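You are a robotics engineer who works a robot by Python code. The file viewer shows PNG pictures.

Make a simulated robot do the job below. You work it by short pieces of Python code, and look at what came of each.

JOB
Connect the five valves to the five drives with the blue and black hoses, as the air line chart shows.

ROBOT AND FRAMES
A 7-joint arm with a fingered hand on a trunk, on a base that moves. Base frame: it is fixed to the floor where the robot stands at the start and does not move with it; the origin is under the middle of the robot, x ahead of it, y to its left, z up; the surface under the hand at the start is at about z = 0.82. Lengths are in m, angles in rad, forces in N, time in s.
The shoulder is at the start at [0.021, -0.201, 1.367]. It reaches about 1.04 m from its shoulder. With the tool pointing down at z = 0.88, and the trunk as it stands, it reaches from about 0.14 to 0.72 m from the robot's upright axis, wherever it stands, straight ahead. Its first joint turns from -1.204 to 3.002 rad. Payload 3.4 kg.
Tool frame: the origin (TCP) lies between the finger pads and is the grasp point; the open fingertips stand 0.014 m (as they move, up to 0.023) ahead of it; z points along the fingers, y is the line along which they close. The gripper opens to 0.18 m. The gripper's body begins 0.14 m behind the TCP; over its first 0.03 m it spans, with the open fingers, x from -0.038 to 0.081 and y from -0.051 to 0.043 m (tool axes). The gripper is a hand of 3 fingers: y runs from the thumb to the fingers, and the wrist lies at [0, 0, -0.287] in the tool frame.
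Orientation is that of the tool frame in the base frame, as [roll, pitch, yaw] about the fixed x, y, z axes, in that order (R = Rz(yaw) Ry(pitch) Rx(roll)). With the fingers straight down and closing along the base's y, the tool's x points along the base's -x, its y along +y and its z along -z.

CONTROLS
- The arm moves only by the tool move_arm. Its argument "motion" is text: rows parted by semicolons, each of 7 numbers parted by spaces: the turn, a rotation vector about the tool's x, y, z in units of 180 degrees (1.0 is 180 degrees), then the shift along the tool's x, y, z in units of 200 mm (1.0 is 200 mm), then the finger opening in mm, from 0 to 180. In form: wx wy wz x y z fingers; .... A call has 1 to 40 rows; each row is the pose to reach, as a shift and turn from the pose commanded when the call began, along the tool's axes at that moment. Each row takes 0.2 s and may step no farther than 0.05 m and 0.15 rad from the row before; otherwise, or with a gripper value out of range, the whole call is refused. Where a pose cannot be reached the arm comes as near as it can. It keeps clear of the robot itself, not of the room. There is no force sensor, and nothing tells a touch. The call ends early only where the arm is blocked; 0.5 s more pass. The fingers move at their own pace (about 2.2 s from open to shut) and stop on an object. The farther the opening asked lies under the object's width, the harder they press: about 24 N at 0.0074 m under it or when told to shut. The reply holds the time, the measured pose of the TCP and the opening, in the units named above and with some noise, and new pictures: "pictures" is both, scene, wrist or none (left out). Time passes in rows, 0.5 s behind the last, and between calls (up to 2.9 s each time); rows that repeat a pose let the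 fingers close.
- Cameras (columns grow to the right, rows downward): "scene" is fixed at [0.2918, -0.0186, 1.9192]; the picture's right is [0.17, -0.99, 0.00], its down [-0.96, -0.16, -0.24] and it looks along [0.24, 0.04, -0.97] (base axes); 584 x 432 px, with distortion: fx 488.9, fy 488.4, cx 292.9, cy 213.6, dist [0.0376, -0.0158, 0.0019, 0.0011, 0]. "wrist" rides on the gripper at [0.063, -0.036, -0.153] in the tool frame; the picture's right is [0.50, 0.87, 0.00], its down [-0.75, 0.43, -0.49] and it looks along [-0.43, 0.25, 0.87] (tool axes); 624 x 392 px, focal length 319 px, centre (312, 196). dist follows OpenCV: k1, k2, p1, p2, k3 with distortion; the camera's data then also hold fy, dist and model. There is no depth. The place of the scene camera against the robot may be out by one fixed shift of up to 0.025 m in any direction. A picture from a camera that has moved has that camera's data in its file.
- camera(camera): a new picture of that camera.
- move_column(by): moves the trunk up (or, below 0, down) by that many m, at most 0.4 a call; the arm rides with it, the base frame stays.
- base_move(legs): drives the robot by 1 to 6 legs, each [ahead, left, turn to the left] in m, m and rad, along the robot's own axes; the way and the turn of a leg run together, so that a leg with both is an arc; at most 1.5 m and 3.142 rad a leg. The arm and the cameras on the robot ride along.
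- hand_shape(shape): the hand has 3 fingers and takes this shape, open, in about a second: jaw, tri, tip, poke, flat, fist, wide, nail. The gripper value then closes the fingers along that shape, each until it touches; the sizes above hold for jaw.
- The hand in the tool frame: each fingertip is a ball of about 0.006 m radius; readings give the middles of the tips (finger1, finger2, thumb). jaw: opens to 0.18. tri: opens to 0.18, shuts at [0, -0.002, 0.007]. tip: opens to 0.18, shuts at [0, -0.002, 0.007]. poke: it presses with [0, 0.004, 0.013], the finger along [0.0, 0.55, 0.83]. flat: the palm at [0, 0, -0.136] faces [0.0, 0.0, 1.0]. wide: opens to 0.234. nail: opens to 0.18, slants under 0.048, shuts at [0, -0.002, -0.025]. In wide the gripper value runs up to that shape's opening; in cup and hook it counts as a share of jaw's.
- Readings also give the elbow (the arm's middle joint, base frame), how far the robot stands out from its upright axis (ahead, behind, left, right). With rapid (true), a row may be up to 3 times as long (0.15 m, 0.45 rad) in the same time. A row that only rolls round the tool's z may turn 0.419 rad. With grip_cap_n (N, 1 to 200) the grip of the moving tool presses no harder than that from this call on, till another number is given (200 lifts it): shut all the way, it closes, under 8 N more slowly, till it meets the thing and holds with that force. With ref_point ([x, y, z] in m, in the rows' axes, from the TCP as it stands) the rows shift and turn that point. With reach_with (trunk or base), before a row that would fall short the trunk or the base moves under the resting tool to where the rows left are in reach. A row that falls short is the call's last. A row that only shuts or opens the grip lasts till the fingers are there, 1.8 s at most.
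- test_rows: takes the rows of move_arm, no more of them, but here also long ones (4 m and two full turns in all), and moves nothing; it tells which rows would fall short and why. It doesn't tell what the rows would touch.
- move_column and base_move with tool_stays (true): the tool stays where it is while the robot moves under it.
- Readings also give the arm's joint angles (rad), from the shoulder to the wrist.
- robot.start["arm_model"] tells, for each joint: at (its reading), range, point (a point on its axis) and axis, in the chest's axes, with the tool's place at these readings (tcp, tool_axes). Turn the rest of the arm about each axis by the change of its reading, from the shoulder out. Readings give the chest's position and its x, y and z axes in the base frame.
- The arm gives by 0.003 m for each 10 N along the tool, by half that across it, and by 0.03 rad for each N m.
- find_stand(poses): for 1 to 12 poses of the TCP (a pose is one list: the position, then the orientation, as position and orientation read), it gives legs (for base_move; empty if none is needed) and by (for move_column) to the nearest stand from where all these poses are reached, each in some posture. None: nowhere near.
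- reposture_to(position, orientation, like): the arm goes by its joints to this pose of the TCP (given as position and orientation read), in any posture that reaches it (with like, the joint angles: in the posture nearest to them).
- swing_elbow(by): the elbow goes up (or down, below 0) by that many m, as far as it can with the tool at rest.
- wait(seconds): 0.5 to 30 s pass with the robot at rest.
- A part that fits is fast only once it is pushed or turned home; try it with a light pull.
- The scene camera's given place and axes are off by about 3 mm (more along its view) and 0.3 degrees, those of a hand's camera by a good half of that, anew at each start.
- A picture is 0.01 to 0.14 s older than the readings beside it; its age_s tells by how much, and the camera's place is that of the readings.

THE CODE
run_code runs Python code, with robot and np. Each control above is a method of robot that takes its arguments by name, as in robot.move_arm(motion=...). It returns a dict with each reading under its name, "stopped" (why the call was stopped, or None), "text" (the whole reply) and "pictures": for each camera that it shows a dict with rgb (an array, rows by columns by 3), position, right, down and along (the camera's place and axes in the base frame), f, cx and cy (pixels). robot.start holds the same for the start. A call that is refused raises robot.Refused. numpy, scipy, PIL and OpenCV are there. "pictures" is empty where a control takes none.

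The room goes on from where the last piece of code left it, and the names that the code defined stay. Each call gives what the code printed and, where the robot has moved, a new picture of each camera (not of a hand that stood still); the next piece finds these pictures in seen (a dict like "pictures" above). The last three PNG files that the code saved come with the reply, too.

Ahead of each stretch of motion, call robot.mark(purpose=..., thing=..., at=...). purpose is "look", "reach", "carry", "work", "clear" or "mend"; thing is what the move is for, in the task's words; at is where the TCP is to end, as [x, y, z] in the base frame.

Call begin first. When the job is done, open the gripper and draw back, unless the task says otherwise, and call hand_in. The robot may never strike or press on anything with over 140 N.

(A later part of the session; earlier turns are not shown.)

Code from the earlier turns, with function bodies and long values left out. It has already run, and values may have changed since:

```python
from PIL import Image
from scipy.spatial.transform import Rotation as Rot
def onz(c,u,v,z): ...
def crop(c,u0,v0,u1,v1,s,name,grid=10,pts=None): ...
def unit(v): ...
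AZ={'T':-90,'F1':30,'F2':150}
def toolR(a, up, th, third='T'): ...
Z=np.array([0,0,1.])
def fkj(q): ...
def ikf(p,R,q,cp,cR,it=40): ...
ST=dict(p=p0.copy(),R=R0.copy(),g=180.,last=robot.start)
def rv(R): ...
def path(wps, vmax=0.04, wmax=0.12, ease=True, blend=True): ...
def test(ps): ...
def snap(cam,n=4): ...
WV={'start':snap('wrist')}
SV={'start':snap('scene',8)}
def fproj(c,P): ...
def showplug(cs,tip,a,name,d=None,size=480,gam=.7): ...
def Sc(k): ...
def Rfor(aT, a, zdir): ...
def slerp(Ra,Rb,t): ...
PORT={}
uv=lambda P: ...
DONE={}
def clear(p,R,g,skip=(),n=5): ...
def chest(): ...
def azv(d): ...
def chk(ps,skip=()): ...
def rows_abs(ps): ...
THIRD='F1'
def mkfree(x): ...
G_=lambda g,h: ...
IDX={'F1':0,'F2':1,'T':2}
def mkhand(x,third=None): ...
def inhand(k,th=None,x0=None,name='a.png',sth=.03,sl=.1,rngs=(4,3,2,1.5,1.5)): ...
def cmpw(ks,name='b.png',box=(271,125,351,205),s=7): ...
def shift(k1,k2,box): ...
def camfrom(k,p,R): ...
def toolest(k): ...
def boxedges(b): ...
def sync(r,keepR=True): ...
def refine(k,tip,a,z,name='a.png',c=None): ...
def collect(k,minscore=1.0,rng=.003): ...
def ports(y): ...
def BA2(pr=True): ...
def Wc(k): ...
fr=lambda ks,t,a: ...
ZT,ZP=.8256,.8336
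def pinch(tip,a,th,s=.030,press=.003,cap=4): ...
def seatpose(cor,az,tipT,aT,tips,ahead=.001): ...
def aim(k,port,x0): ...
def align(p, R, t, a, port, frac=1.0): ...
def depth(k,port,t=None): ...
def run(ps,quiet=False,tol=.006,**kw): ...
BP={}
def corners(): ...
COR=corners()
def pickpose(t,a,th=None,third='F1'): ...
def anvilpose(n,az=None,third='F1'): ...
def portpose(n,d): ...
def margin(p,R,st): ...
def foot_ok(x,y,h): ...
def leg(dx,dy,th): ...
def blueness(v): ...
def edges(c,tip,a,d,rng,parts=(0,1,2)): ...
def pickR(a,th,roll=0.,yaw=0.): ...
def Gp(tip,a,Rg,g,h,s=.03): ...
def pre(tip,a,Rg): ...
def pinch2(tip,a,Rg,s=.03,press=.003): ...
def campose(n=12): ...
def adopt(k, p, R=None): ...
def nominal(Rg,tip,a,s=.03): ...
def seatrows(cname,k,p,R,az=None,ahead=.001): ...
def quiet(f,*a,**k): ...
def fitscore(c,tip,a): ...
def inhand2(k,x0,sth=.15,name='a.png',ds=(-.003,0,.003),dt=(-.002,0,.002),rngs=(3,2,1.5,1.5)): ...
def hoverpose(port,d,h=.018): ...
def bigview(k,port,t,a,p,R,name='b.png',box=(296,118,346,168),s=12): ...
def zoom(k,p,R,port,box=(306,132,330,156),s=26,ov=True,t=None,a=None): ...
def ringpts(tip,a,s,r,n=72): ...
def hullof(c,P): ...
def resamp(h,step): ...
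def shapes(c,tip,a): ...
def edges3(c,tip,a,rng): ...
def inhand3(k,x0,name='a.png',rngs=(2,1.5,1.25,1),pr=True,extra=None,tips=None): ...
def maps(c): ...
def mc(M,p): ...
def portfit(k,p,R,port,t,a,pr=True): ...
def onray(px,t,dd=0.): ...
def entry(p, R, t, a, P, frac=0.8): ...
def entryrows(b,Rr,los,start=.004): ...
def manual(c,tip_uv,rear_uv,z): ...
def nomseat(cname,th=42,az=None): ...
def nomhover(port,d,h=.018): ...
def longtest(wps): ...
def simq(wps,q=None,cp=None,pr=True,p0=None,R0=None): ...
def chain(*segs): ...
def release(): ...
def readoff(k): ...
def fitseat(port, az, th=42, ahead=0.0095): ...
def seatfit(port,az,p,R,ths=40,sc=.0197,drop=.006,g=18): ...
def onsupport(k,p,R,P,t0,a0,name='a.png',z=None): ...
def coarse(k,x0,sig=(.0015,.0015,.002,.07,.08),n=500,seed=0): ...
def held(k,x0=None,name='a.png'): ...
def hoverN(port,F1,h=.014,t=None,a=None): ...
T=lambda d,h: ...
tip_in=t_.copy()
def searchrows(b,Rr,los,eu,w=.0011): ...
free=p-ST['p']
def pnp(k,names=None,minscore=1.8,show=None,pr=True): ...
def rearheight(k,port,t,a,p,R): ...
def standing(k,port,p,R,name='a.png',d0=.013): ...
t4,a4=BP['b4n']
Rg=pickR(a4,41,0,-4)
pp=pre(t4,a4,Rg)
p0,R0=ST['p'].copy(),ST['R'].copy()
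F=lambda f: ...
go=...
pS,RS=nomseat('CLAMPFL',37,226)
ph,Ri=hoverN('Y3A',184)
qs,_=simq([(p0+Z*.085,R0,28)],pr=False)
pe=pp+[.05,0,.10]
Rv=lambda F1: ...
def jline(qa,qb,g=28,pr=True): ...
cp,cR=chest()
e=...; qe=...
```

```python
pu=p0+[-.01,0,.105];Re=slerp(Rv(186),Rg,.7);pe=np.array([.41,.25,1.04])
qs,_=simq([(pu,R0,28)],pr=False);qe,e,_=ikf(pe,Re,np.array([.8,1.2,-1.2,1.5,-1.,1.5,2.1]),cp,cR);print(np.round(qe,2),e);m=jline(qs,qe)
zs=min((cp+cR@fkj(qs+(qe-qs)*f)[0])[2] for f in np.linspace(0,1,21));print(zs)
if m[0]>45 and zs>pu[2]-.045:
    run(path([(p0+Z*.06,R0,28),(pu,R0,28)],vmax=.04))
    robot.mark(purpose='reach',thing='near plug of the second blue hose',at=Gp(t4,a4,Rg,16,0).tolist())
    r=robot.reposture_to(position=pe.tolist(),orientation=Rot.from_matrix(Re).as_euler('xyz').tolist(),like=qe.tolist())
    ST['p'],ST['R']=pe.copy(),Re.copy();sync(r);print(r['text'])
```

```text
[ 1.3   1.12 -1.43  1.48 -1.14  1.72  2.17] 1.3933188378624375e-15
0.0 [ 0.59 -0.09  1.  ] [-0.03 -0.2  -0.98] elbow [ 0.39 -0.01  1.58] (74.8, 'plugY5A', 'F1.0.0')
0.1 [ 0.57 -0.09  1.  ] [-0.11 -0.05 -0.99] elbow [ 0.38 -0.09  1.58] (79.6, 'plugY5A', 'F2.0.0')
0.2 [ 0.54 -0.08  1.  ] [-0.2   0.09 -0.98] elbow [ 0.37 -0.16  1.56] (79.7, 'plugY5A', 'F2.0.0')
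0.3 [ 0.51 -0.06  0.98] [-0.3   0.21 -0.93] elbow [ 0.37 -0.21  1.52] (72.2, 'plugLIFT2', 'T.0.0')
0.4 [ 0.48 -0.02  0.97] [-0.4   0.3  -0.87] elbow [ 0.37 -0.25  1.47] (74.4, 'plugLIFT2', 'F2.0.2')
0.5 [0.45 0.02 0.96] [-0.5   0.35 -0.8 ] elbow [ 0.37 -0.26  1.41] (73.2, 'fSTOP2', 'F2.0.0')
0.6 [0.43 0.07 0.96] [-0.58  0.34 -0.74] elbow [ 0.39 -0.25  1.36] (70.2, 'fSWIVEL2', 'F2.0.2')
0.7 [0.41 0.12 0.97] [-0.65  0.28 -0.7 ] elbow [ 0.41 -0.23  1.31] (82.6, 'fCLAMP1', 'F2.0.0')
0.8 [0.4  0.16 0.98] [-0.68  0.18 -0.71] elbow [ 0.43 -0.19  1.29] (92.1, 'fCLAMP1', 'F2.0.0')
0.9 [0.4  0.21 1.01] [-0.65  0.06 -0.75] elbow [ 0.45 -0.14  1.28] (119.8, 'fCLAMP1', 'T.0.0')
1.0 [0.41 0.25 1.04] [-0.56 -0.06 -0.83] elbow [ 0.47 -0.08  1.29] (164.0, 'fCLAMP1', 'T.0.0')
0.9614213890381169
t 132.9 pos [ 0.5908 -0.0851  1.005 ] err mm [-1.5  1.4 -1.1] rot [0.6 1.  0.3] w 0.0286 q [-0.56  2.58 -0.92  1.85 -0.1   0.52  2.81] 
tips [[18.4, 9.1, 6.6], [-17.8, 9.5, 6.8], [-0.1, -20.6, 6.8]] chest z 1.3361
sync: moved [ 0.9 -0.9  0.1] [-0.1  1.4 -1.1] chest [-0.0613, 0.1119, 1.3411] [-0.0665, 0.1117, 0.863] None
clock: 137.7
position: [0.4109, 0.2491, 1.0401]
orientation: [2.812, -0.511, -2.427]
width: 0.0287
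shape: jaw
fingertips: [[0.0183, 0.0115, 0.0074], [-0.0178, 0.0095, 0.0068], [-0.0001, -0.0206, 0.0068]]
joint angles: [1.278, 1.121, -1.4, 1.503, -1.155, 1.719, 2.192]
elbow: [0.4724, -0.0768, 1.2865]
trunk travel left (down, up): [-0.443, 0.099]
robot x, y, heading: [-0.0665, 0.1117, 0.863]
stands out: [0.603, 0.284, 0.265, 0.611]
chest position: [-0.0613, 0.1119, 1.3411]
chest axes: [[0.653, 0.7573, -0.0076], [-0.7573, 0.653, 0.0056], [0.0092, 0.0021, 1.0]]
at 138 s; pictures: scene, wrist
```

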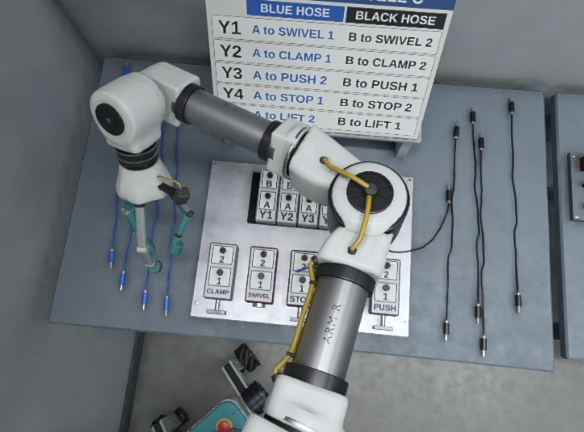

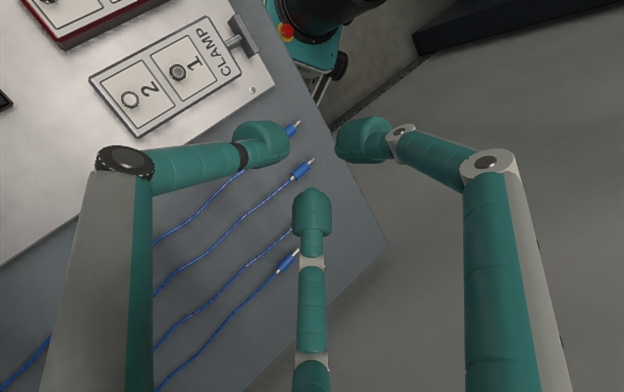

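```python
go=path([(pp+[.02,0,.06],Rg,26),(pp,Rg,26)],vmax=.04,wmax=.14);s=test(go);print(len(go),s[:120],chk(go))
if s.startswith('every'):
    run(go);WV['p4']=snap('wrist');t4,a4=refine('p4',t4,a4,ZT);print(np.round(readoff('p4')*1e3,1))
    pS,RS=nomseat('CLAMPFL',37,226)
    for F1 in(184,229):
        ph,Ri=hoverN('Y3A',F1);W=[(pS,RS,11),(pS+Z*.06,RS,11),(ph,Ri,0),(ph-Z*.04,Ri,0)];print(F1,longtest(W));simq(W)
```

```text
7 every row is in reach
fingertips at the last pose, as now bent (base frame): [[0.322, 0.274, 0.865], [0.341, 0.293, 0.84 (18.6, 'table', 'T.0.3', 6)
t 139.5 pos [0.3415 0.2771 0.8541] err mm [0.1 2.1 0.3] rot [-5.4  2.5 -4.1] w 0.0268 q [ 0.96  0.87 -1.48  1.17 -1.07  1.55  1.94] 
tips [[17.8, 10.3, 7.4], [-16.1, 10.1, 6.9], [0.8, -19.4, 7.4]] chest z 1.3411
edges [[17, 53, 22]] rms 0.37
plug [0.3011 0.2698 0.8256] [-0.9873 -0.1587  0.    ] moved mm [-1.9  1.4] deg -0.9
[-0.3  1.9  0.4]
184 every row is in reach /5
[ 1.24  0.59 -1.92  0.59 -1.24  1.97  1.07] err 0.0 elbow [0.44 0.11 1.22]
[ 1.39  0.67 -2.05  0.78 -1.14  1.98  1.15] err 0.0 elbow [0.46 0.09 1.27]
[ 1.64  1.76 -1.94  1.84 -1.9   1.15  2.01] err 0.0 elbow [ 0.36 -0.28  1.33]
[ 1.57  1.71 -1.99  1.79 -1.91  1.03  2.05] err 0.0 elbow [ 0.37 -0.27  1.33]
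229 every row is in reach /4
[ 1.24  0.59 -1.92  0.59 -1.24  1.97  1.07] err 0.0 elbow [0.44 0.11 1.22]
[ 1.39  0.67 -2.05  0.78 -1.14  1.98  1.15] err 0.0 elbow [0.46 0.09 1.27]
[ 1.63  1.85 -1.96  1.76 -1.67  0.99  0.99] err 0.0 elbow [ 0.33 -0.31  1.33]
[ 1.57  1.8  -2.03  1.72 -1.66  0.86  1.  ] err 0.0 elbow [ 0.35 -0.29  1.33]
at 140 s; pictures: scene, wrist, a.png
```

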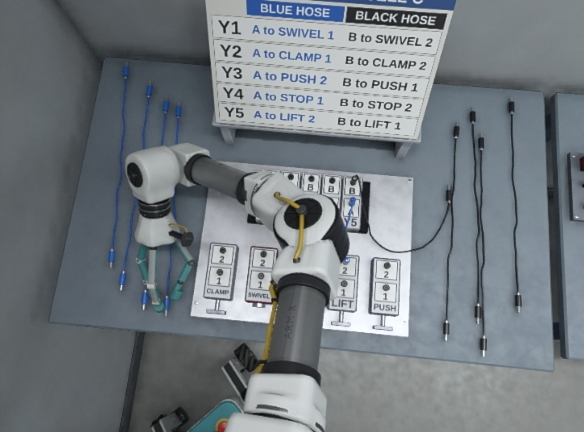

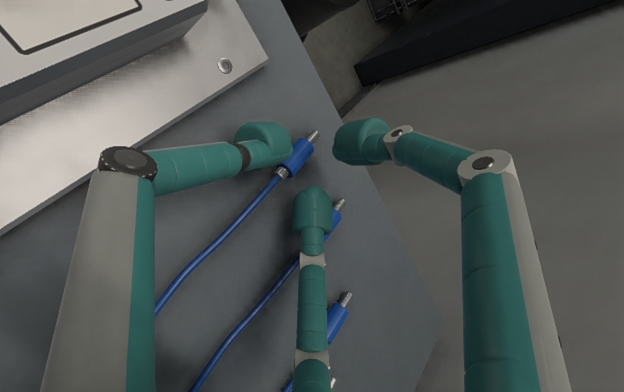

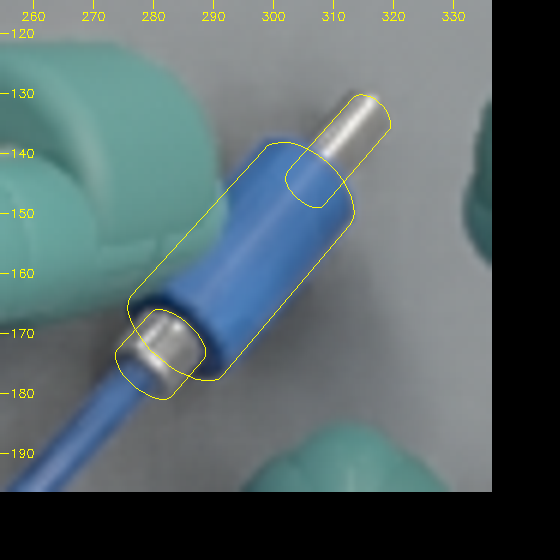

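```python
def look(k,tip,a,z,name='a.png'):
    o=readoff(k)*[0,0,.7];c=camfrom(k,WV[k]['cmd'][0]+o,toolest(k)[1]);t,a=refine(k,tip,a,z,name=name,c=c);return t-o,a
def pick(k,t,a,Rg,car,thing,at,s=.03):
    pn=pinch2(t,a,Rg,s=s);p0=pn[-1][0]
    ps=chain(pn,[(p0+Z*h,Rg,11) for h in(.004,.013)],(car(p0),dict(vmax=.035,wmax=.12)));s_=test(ps);c_=chk(ps[9:]);print(len(ps),s_[:100].split('\n')[0],c_)
    if not s_.startswith('every') or c_[0]<3: return None
    r=run(pn,grip_cap_n=4);WV['g'+k]=snap('wrist',2);th=np.arccos((Rg.T@a)[2])
    x1=np.r_[-.0045,-.003,.0087,0,th];t_,a_,x_=inhand2('g'+k,x1,sth=.08,name=None,ds=(-.0015,.0015),dt=(0,))
    if r['width']<.0125 or np.linalg.norm(x_[:3]-x1[:3])>.0045: cmpw(['g'+k,'g5']);print('CHECK GRIP');return None
    robot.mark(purpose='carry',thing=thing,at=np.array(at).tolist())
    r=run(ps[len(pn):]);WV['a'+k]=snap('wrist');tipT,aT,xh=inhand2('a'+k,x_,sth=.08,name=None);p,R,obs=pnp('a'+k,minscore=1.5);cmpw(['g'+k,'a'+k],s=6)
    return tipT,aT,xh,p,R
t4,a4=look('p4',t4,a4,ZT,None);Rg=pickR(a4,41,0,-4);pS,RS=nomseat('CLAMPFL',41,221)
out=pick('4',t4,a4,Rg,lambda p0:[(p0+Z*.055+[.01,-.002,0],Rg,11),(pS+[-.03,.03,.035],slerp(Rg,RS,.8),11),(pS+Z*.012,RS,11)],'near plug of the second blue hose',pS)
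if out: tipT,aT,xh,p,R=out
```

```text
edges [[17, 52, 22]] rms 0.37
plug [0.3013 0.2686 0.8256] [-0.9873 -0.1587  0.    ] moved mm [ 0.2 -1.3] deg 0.0
17 every row is in reach (13.6, 'CLAMP', 'T.0.0', 7)
t 141.2 pos [0.3301 0.2726 0.8349] err mm [-1.5 -0.8  2.3] rot [-7.2  6.4  5.6] w 0.0173 q [ 0.92  0.86 -1.48  1.16 -1.07  1.52  1.93] 
tips [[8.1, 5.0, 5.1], [-9.6, 7.9, 7.3], [-0.3, -10.9, 6.7]] chest z 1.3411
score 27.9 edges [[0, 37, 20]] rms 0.67
centre [-5.3 -1.7  8.7] tip [10.6  7.1 28.6] a [0.5911 0.3272 0.7373] theta 42.5 ball dist [13.5, 10.6, 10.5] s [19.5, 27.4, 28.5] pinch above axis 1.5
t 143.9 pos [0.4712 0.1982 0.8906] err mm [ 0.4 -0.9  1. ] rot [-1.6  0.7 -1.1] w 0.0156 q [ 1.18  0.73 -1.62  0.79 -1.39  1.98  1.26] 
tips [[8.0, 4.6, 6.0], [-10.1, 6.9, 7.0], [0.2, -13.1, 6.2]] chest z 1.3408
score 51.9 edges [[0, 48, 30]] rms 0.49
centre [-5.9 -3.6  7.1] tip [10.9  4.6 26.6] a [0.6233 0.3022 0.7212] theta 43.8 ball dist [12.4, 11.3, 11.4] s [16.7, 26.5, 26.7] pinch above axis 1.1
rings ['CLAMP2'] res 0.1 vs cmd [-0.3 -2.5  1. ] [-1.   1.2 -0.3]
at 144 s; pictures: scene, wrist, b.png
```

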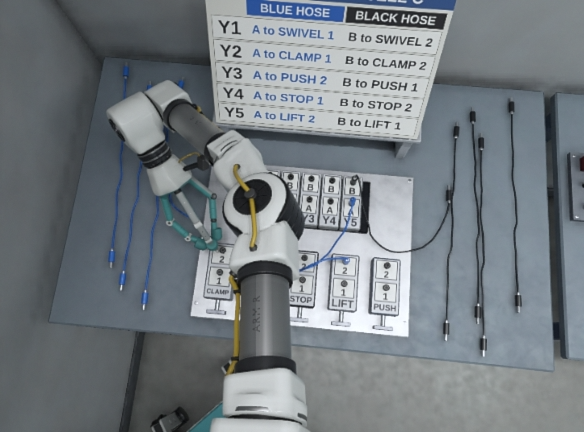

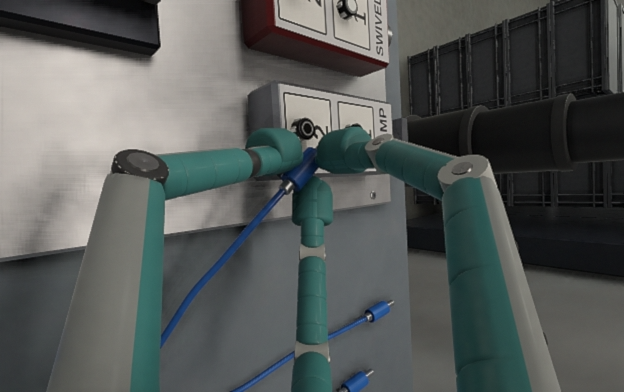

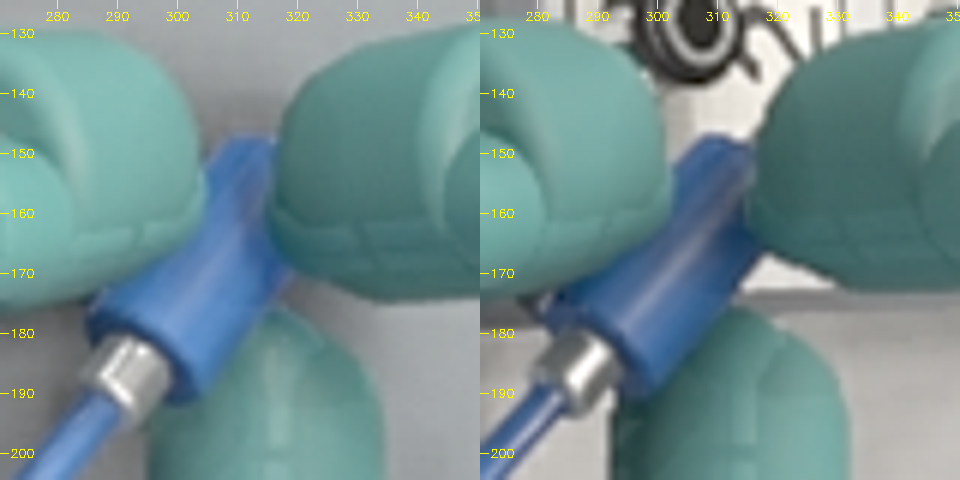

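```python
def seat(k,P,p,R,sc,ths=None,dyaw=0.,drop=.006,g=18,sp=.0295):
    # P: support point (corner tip or fitting centre), sc: station of the plug that is to lie over it
    a=R@aT;az=np.degrees(np.arctan2(a[1],a[0]))+dyaw;a=azv(az)
    if ths is None: RS=Rot.from_euler('z',dyaw,degrees=True).as_matrix()@R
    else: up=np.arccos(aT[2])-np.radians(ths);RS=Rfor(aT,a*np.cos(up)+Z*np.sin(up),-Z)
    s_=.026 if (RS@aT)[2]>0 else .015
    pS=P+a*(sc-s_)+Z*.0057-RS@(tipT-aT*s_);tp=WV[k]['tips'];s0=np.mean([(tipT-tp[i])@aT for i in range(3) if i!=IDX[THIRD]]);back=np.clip(sp-.001-s0,-.003,.003)
    pS=pS+(ST['p']-p);RS=ST['R']@R.T@RS;print('az',round(az,1),'pinch s',round(s0*1e3,1),'back',round(back*1e3,1))
    return [((ST['p']+pS)/2*[0,0,1]+pS*[1,1,0],slerp(ST['R'],RS,.7),11),(pS+Z*.0005,RS,11),(pS-Z*.002,RS,11),(pS-Z*drop-a*back,RS,g),(pS-Z*drop-a*back,RS,g)]
def seated(k,P):
    p,R,obs=pnp(k,minscore=1.5);t_,a_,x_=quiet(inhand2,k,np.r_[.001,0,.008,0,np.radians(40)],name=None,ds=(-.003,.002),dt=(0,));tw,aw=onsupport(k,p,R,P,t_,a_)
    e=R@azv(AZ[THIRD]);print('hand az',np.degrees(np.arctan2(R[1,2],R[0,2])).round(1));return tw,aw,p,R
cor=COR['CLAMPFL'][0];ps=seat('a4',cor,p,R,.028);print(test(ps)[:60],clear(ps[-1][0]+p-ST['p'],*ps[-1][1:],n=2))
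robot.mark(purpose='work',thing='seat the blue plug in the fingers',at=ps[-1][0].tolist())
r=run(ps);WV['s4']=snap('wrist');tw,aw,p,R=seated('s4',cor)
```

```text
az -136.2 pinch s 26.6 back 1.9
every row is in reach
fingertips at the last pose, as now be [(2.8, 'CLAMP', 'T.0.0'), (11.0, 'fCLAMP2', 'F1.0.0')]
t 145.5 pos [0.4707 0.203  0.8717] err mm [-0.3  1.2  1.1] rot [-2.7  0.1  0.6] w 0.0182 q [ 1.16  0.69 -1.63  0.72 -1.4   1.96  1.22] 
tips [[11.9, 7.5, 7.2], [-11.8, 7.2, 7.5], [0.2, -13.1, 6.2]] chest z 1.341
rings ['CLAMP1', 'CLAMP2'] res 0.1 vs cmd [-0.3 -0.3  1.7] [-2.8  0.9 -0.2]
edges [[0, 59, 30]] rms 0.23
az -135.2 pitch 0.4 support at s,left [28.9  2.4] balls s,left,up [[17.6, -0.8, 10.4], [31.7, -11.4, -5.3], [31.0, 12.2, -4.2]]
hand az -138.9
at 146 s; pictures: scene, wrist, a.png
```

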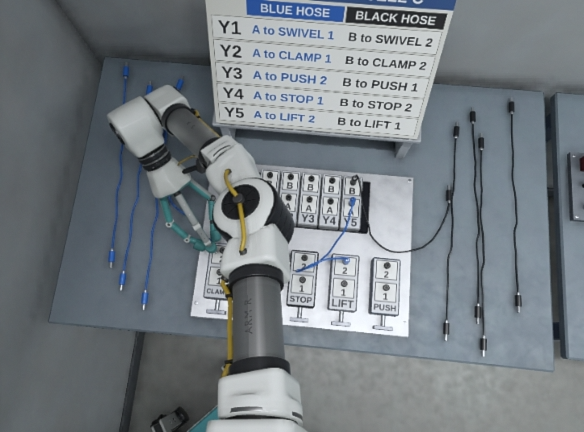

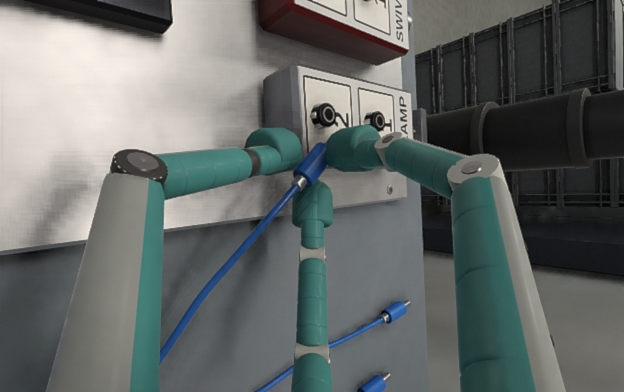

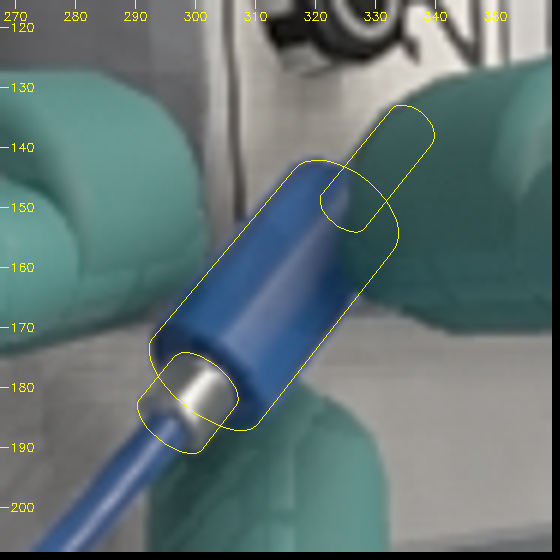

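```python
def closerows(p1=None,R1=None):
    p0=ST['p'].copy();R0=ST['R'].copy();out=[]
    if p1 is not None: out=[(p1,R1,ST['g'])];p0,R0=p1,R1
    return out+[(p0,R0,11),(p0+Z*.001,R0,0),(p0+Z*.004,R0,0),(p0+Z*.013,R0,0)]
tN,aN=mkhand(np.r_[.001,.0005,.0065,-.02,np.radians(13)])
R0=ST['R'].copy();ph,Ri=hoverN('Y3A',195,.013);ph=ph-np.array([-.0008,-.0008,.001]);F=lambda f:slerp(R0,Ri,f)
print(clear(ph-Z*.03,Ri,8,skip=('fY3A','valves'),n=2))
ps=chain(closerows(),([(ST['p']+[-.012,0,.05],R0,0),([.375,.205,.935],F(.05),0),([.335,.17,.94],F(.1),0),([.40,.10,.965],F(.3),0),([.54,.025,.965],F(.8),0),(ph+Z*.012,Ri,0),(ph,Ri,0)],dict(vmax=.035,wmax=.12)))
s=test(ps);print(len(ps),s[:200],chk(ps[5:]))
if s.startswith('every'):
    robot.mark(purpose='carry',thing='near plug of the second blue hose',at=ph.tolist())
    r=run(ps,grip_cap_n=12)
def sight(k,port,x0=None):
    WV[k]=snap('wrist',8);t,a,x,im=held(k,x0,name=None);p,R,obs=pnp(k,minscore=1.5);P=portfit(k,p,R,port,t,a);print('tip-port',np.round((p+R@t-P)*1e3,1),'axis',np.round(R@a,3),'port px',fproj(camfrom(k,p,R),P)[0].round(1))
    z_=zoom(k,p,R,port,box=(305,128,329,152),s=29,ov=False);o=np.zeros((704,696,3),np.uint8);o[:696]=z_;Image.fromarray(np.hstack([im,o])).save('a.png');return t,a,x,p,R,P
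if s.startswith('every'): t,a,x,p,R,P=sight('h4','Y3A')
```

```text
[(22.7, 'fY2A', 'F2.0.3'), (26.3, 'fY4A', 'T.0.3')]
21 every row is in reach
fingertips at the last pose, as now bent (base frame): [[0.584, 0.001, 0.914], [0.601, 0.017, 0.919], [0.607, -0.006, 0.919]] (31.4, 'fY3A', 'F1.0.0', 15)
t 150.4 pos [0.5969 0.0027 0.9214] err mm [ 0.3 -0.1 -2.6] rot [2.4 1.4 3.7] w 0.0164 q [ 1.3   1.79 -1.68  1.82 -1.75  1.    1.74] 
tips [[7.9, 5.0, 5.3], [-9.1, 4.4, 5.6], [0.0, -11.8, 6.0]] chest z 1.3361
h4 n [13, 35, 28, 14] res [0.14, 0.01, -0.22, 0.02] rms 0.74 tip [ 9.2  1.9 32.1] a [0.344 0.118 0.932] th 20.9 ball [10.1, 10.1, 10.3] s [25.0, 30.6, 29.0]
score 39.7 tip px [321.4 138.6]
rings ['Y1A', 'Y2A', 'Y4A', 'Y4B', 'CLAMP1', 'CLAMP2', 'SWIVEL2', 'STOP2'] res 0.3 vs cmd [ 0.1 -0.9 -0.8] [0.2 2.7 4.7]
ring points 12 port shift mm [-0.21  0.01]
tip-port [-0.2 -2.9 11.5] axis [-0.122 -0.085 -0.989] port px [325.1 134.6]
at 150 s; pictures: scene, wrist, a.png
```

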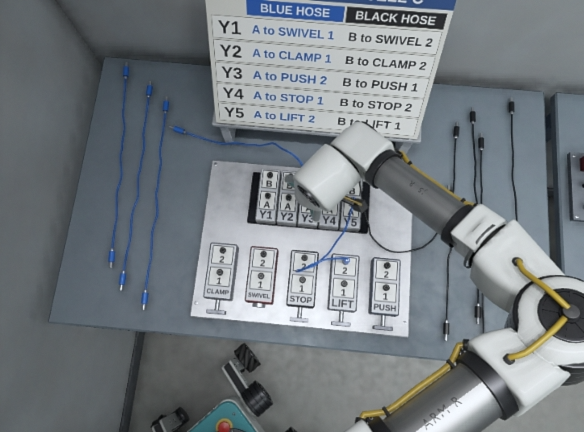

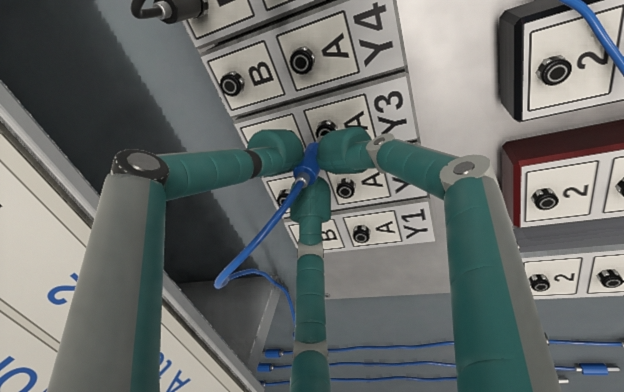

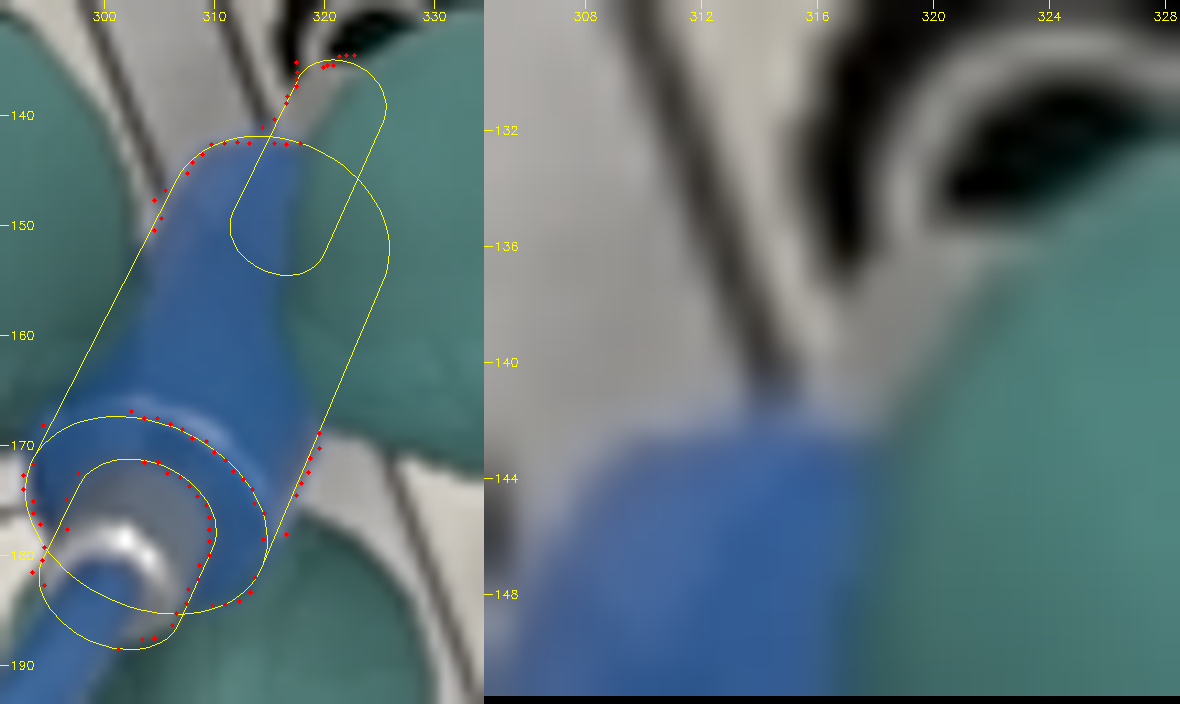

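```python
SV['h4']=snap('scene',8);cs=Sc('h4');crop(cs,150,100,330,200,7,'b.png')
tf,af=manual(cs,(169,127.3),(187,132.3),ZT);showplug([cs],tf,af,'a.png',size=420);print(tf,uv(tf),np.degrees(np.arctan2(af[1],af[0])))
for th in(41,47,53):
    for yaw in(0,-15,-25):
        Rg=pickR(af,th,0,yaw);print(th,yaw,clear(Gp(tf,af,Rg,22,0),Rg,22,skip=('table',),n=3))
```

```text
[0.7324 0.3577 0.8256] [0.7557 0.3053 0.8256] 82.85579969484287
41 0 [(-46.5, 'chart', 'body'), (-44.6, 'footL', 'body'), (31.5, 'plate', 'T.2.0')]
41 -15 [(-34.3, 'chart', 'body'), (-19.8, 'footL', 'body'), (43.8, 'plate', 'T.2.0')]
41 -25 [(-14.8, 'chart', 'body'), (-8.1, 'footL', 'F2.2.5'), (54.3, 'plate', 'T.2.2')]
47 0 [(-51.1, 'chart', 'body'), (-43.1, 'footL', 'body'), (39.9, 'plate', 'T.1.8')]
47 -15 [(-36.1, 'chart', 'body'), (-25.3, 'footL', 'body'), (51.6, 'plate', 'T.2.0')]
47 -25 [(-20.9, 'chart', 'body'), (-6.7, 'footL', 'F2.2.7'), (62.1, 'plate', 'T.2.0')]
53 0 [(-53.0, 'chart', 'body'), (-30.1, 'footL', 'body'), (47.5, 'plate', 'T.1.8')]
53 -15 [(-35.2, 'chart', 'body'), (-20.6, 'footL', 'body'), (59.2, 'plate', 'T.1.8')]
53 -25 [(-19.6, 'chart', 'body'), (-5.1, 'footL', 'body'), (69.2, 'plate', 'T.1.8')]
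at 150 s; pictures: b.png, a.png
```

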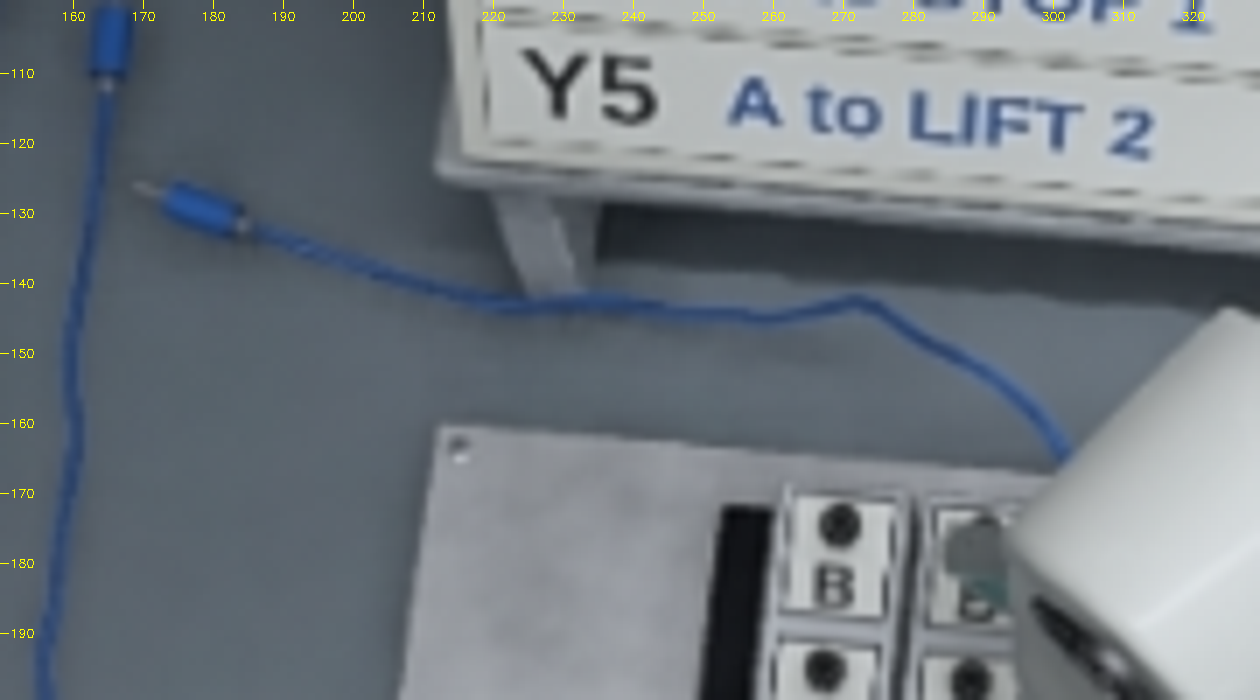

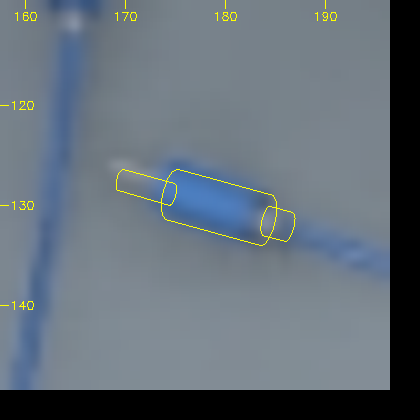

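```python
t_=onray((321.4,138.8),t,-.0012);b,Rr,los=entry(p,R,t_,a,P,frac=.8)
robot.mark(purpose='work',thing='push the blue plug into Y3 A',at=(b-Z*.016).tolist())
r=run([((ST['p']+b-los*.005)/2+Z*.001,slerp(ST['R'],Rr,.55),0),(b-los*.005,Rr,0)]);t,a,x,p,R,P=sight('h4b','Y3A',x)
```

```text
t 151.2 pos [0.5924 0.0014 0.9173] err mm [0.6 0.3 0.8] rot [ 1.9 -2.5  1.7] w 0.016 q [ 1.29  1.86 -1.72  1.91 -1.86  0.84  1.83] 
tips [[7.9, 5.4, 6.0], [-9.1, 4.4, 5.6], [0.0, -11.8, 6.0]] chest z 1.3361
h4b n [13, 31, 27, 15] res [0.11, 0.03, -0.28, 0.02] rms 0.69 tip [ 9.   1.7 32.5] a [0.332 0.11  0.937] th 20.1 ball [10.1, 10.1, 10.4] s [24.8, 30.9, 29.3]
score 39.1 tip px [321.  138.5]
rings ['Y1A', 'Y2A', 'Y4A', 'Y4B', 'CLAMP2', 'SWIVEL2', 'STOP2'] res 0.2 vs cmd [-0.  -0.5  0.5] [ 0.7 -2.3  3.8]
ring points 9 port shift mm [-0.03  0.07]
tip-port [-1.4 -1.8  4.9] axis [-0.005 -0.013 -1.   ] port px [321.5 137.2]
at 151 s; pictures: scene, wrist, a.png
```

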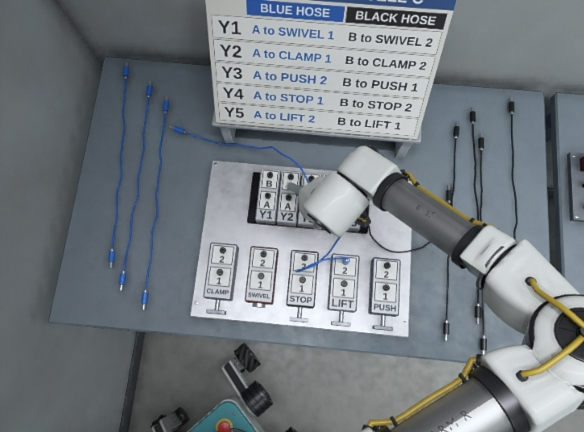

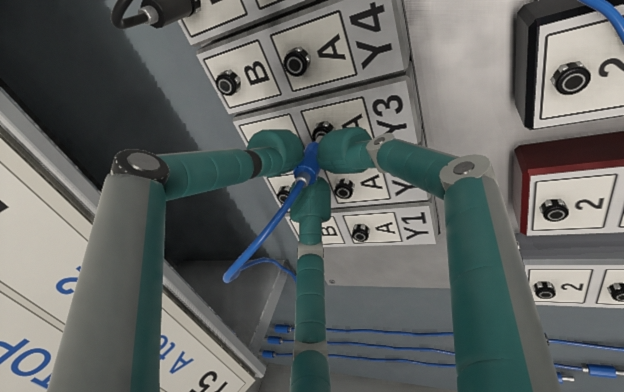

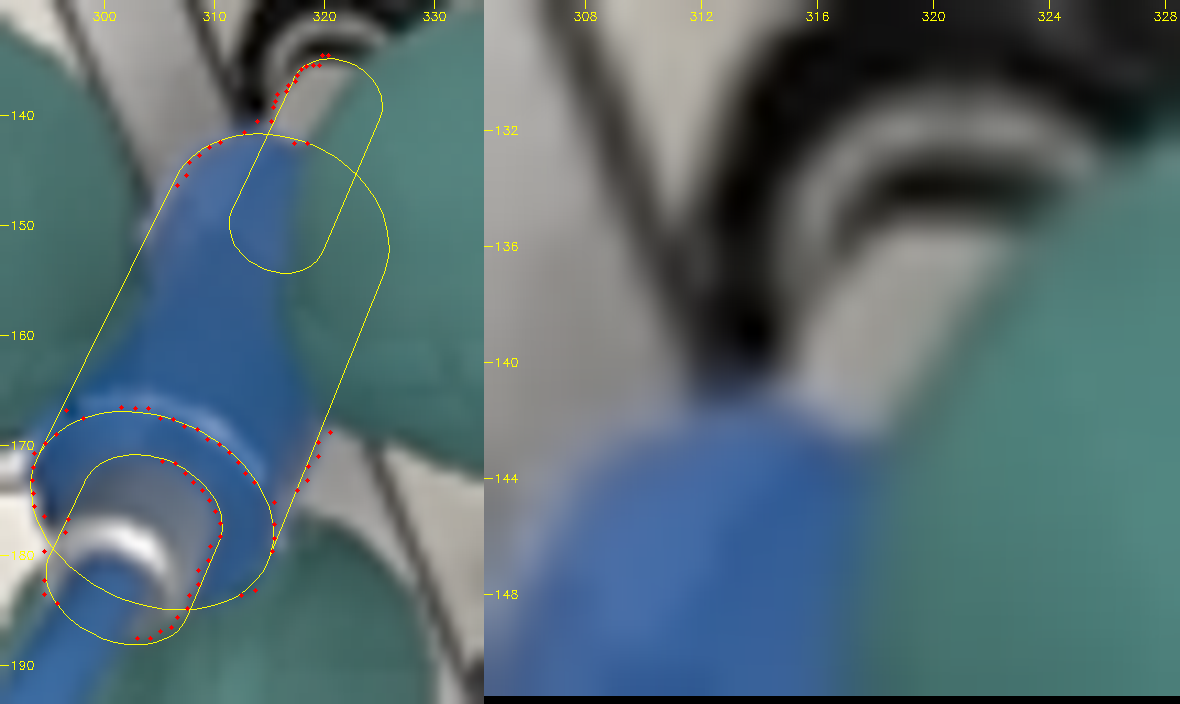

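```python
def enter(k,port,px,t,a,x,p,R,P,search=0.,frac=0.,dd=-.0012):
    global tip_in,b,Rr,free
    t_=onray(px,t,dd);tip_in=t_.copy();b,Rr,los=entry(p,R,t_,a,P,frac=frac);free=p-ST['p'];h=los*[1,1,0]
    c=camfrom(list(WV)[-1],p,R);u0=fproj(c,P)[0];eu=unit(onz(c,u0[0]+1,u0[1],P[2])-P)
    ps=searchrows(b,Rr,los,eu,search) if search else [(q,Rr,0) for q in(b-los*.0035,b-los*.001,b+los*.0012,b+h*.0008-Z*.0035,b-Z*.006)]
    r=run(ps);WV[k]=snap('wrist',4);p3,R3,_=pnp(k,minscore=1.5,pr=False);t2,a2,x2,im=held(k,x,name=None)
    give=(p3-ST['p']-free)[2];print('give mm',np.round((p3-ST['p']-free)*1e3,1),'plug moved in hand',np.round((t2-t)*1e3,1),'tip-port',np.round((p3+R3@t2-P)*1e3,1));rearheight(k,port,t2,a2,p3,R3)
    cmpw([list(WV)[-2],k],box=(294,124,334,190),s=8);return give,(p3+R3@t2-P)[2],x2
give,dz,x2=enter('i4','Y3A',(320.8,138.7),t,a,x,p,R,P)
```

```text
t 152.8 pos [0.5918 0.0038 0.9078] err mm [-1.7  0.3  3.3] rot [ 3.3 -3.9  5.7] w 0.0159 q [ 1.28  1.84 -1.74  1.9  -1.88  0.81  1.84] 
tips [[7.9, 5.4, 6.0], [-8.6, 4.1, 5.1], [-0.4, -10.8, 5.9]] chest z 1.3369
i4 n [7, 27, 29, 13] res [0.08, -0.05, -0.2, 0.11] rms 0.74 tip [ 9.5  0.6 32.6] a [0.337 0.079 0.938] th 19.5 ball [10.1, 9.8, 9.1] s [25.1, 31.6, 29.3]
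score 37.5 tip px [319.8 136.9]
give mm [-1.1 -0.9  2.1] plug moved in hand [ 0.5 -1.2  0.1] tip-port [-0.2 -1.4 -5.1]
i4 rear disc px [304.4 175.6] depth of pin mm 5.6 miss 0.6
at 153 s; pictures: scene, wrist, b.png
```

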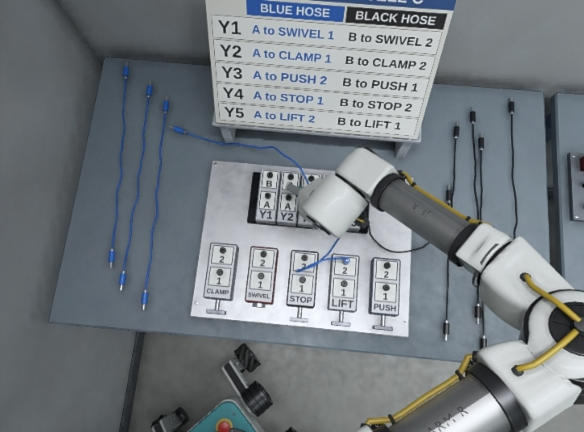

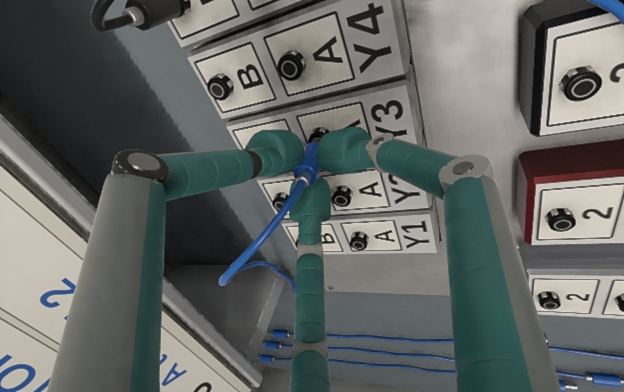

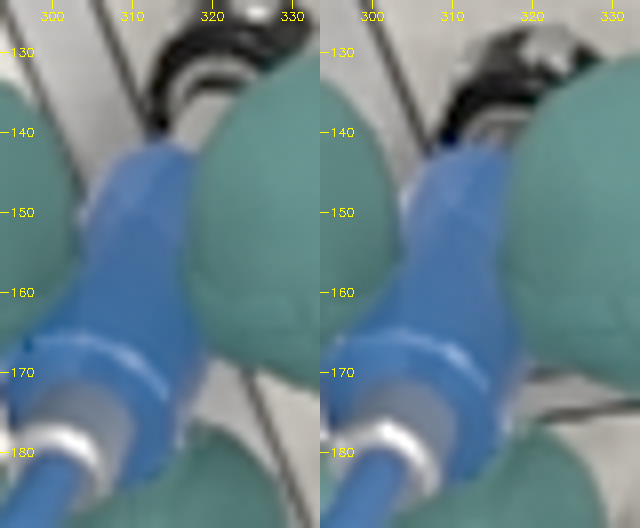

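```python
def push(k,port,x,dmax=.0225,cap=24):
    r=run([(b-Z*d,Rr,0) for d in(.010,.015,.0195,dmax)],tol=.02,grip_cap_n=cap);WV[k]=snap('wrist',4);p3,R3,_=pnp(k,minscore=1.5,pr=False)
    t2,a2,x2,im=held(k,x-[0,0,.002,0,0],name=None);print('give mm',np.round((p3-ST['p']-free)*1e3,1),'tip-port',np.round((p3+R3@t2-PORT[port])*1e3,1));rearheight(k,port,t2,a2,p3,R3)
    cmpw([list(WV)[-2],k,'i5d'],box=(294,124,334,190),s=8)
push('j4','Y3A',x2)
```

```text
t 154.2 pos [0.5918 0.003  0.8959] err mm [-1.7 -0.5  7.9] rot [ 3.4 -5.3  3.4] w 0.0177 q [ 1.26  1.82 -1.76  1.88 -1.88  0.78  1.86] 
tips [[6.0, 4.9, 3.9], [-8.3, 3.8, 4.9], [0.5, -11.2, 4.1]] chest z 1.3367
j4 n [24, 33, 32, 12] res [0.03, -0.07, -0.01, 0.21] rms 0.65 tip [ 8.2 -0.2 30.3] a [0.326 0.067 0.943] th 18.5 ball [9.5, 9.4, 9.2] s [25.2, 29.0, 27.9]
score 33.8 tip px [317.5 139.4]
give mm [-1.6 -0.8  7.6] tip-port [ -0.   -1.2 -13.4]
j4 rear disc px [302.8 178.8] depth of pin mm 14.1 miss 1.1
at 154 s; pictures: scene, wrist, b.png
```

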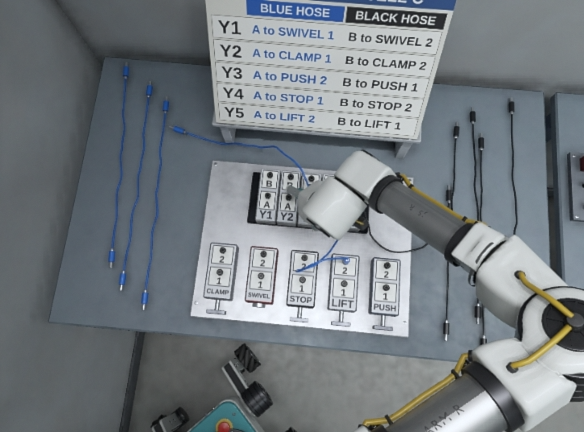

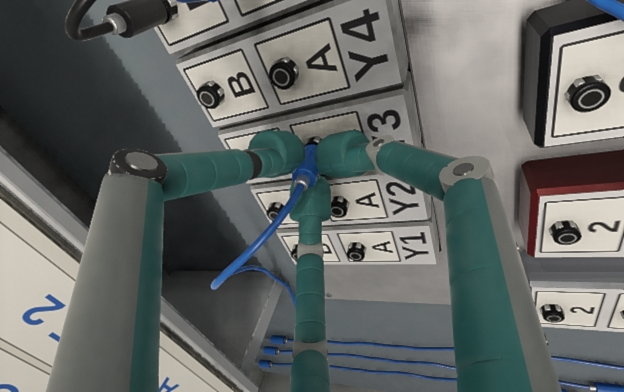

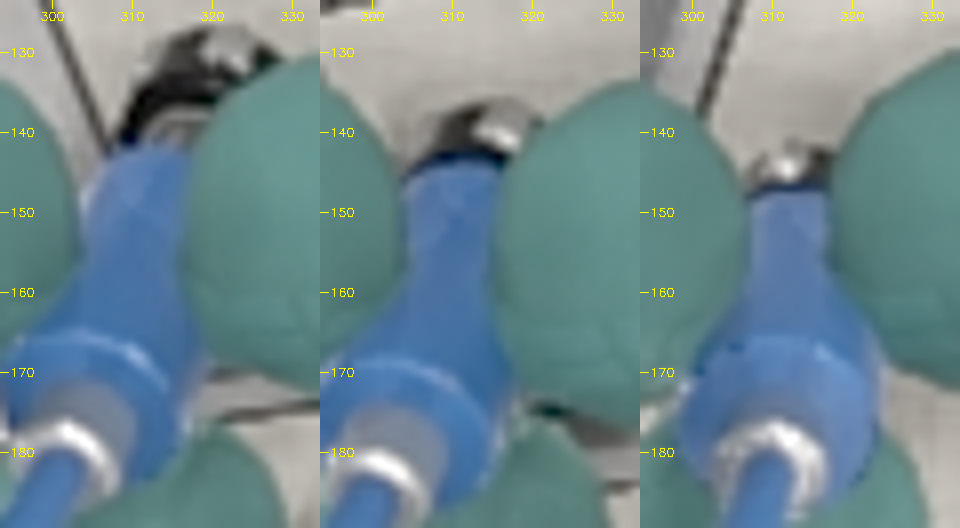

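```python
def pull(k,port,d=.0105):
    r=run([(b-Z*q,Rr,0) for q in(.016,d)],tol=.02,quiet=True);WV[k]=snap('wrist',3);p3,R3,_=pnp(k,minscore=1.5,pr=False);print('pull: give mm',np.round((p3-ST['p']-free)*1e3,1));cmpw([list(WV)[-2],k],box=(294,124,334,190),s=6)
pull('k4','Y3A')
SV['k4']=snap('scene',6);cs=Sc('k4');tf,af=manual(cs,(168.7,126),(186.3,132.3),ZT);print(tf,af)
def rakepose(xy,F1,th,lean=None,z=ZT-.0056,g=2):
    R=pickR(azv(F1),th);r=.006+g/2000;B=np.array([np.r_[azv(AZ[f])[:2]*r,.007] for f in AZ])@R.T;m=B.mean(0)
    return np.r_[np.array(xy)-m[:2],z+.0057-B[:,2].min()],R
fer=tf-af*.042
for F1 in(-10,0,15,30):
    for th in(60,70):
        pr_,Rk=rakepose(fer[:2]+[.022,-.008],F1,th);print(F1,th,clear(pr_,Rk,2,skip=('table',),n=2),clear(pr_,Rk,2,n=1))
```

```text
pull: give mm [-0.5 -1.4 -3. ]
[0.7354 0.359  0.8256] [0.1984 0.9801 0.    ]
-10 60 [(50.6, 'plate', 'F2.1.5'), (53.0, 'footL', 'F2.1.8')] [(4.5, 'table', 'T.0.3')]
-10 70 [(45.6, 'chart', 'body'), (48.3, 'footL', 'F2.2.0')] [(5.9, 'table', 'T.0.3')]
0 60 [(40.2, 'footL', 'F2.2.0'), (43.5, 'chart', 'body')] [(4.5, 'table', 'T.0.3')]
0 70 [(35.5, 'chart', 'body'), (37.4, 'footL', 'F2.2.0')] [(5.9, 'table', 'T.0.3')]
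15 60 [(22.2, 'chart', 'body'), (22.7, 'footL', 'F2.2.0')] [(4.5, 'table', 'T.0.3')]
15 70 [(19.3, 'chart', 'F2.2.7'), (24.6, 'footL', 'F2.2.0')] [(5.9, 'table', 'T.0.3')]
30 60 [(-0.6, 'chart', 'F2.2.8'), (10.2, 'footL', 'F2.2.3')] [(-0.6, 'chart', 'F2.2.8')]
30 70 [(3.7, 'chart', 'body'), (15.8, 'footL', 'F2.2.0')] [(3.7, 'chart', 'body')]
at 155 s; pictures: scene, wrist, b.png
```

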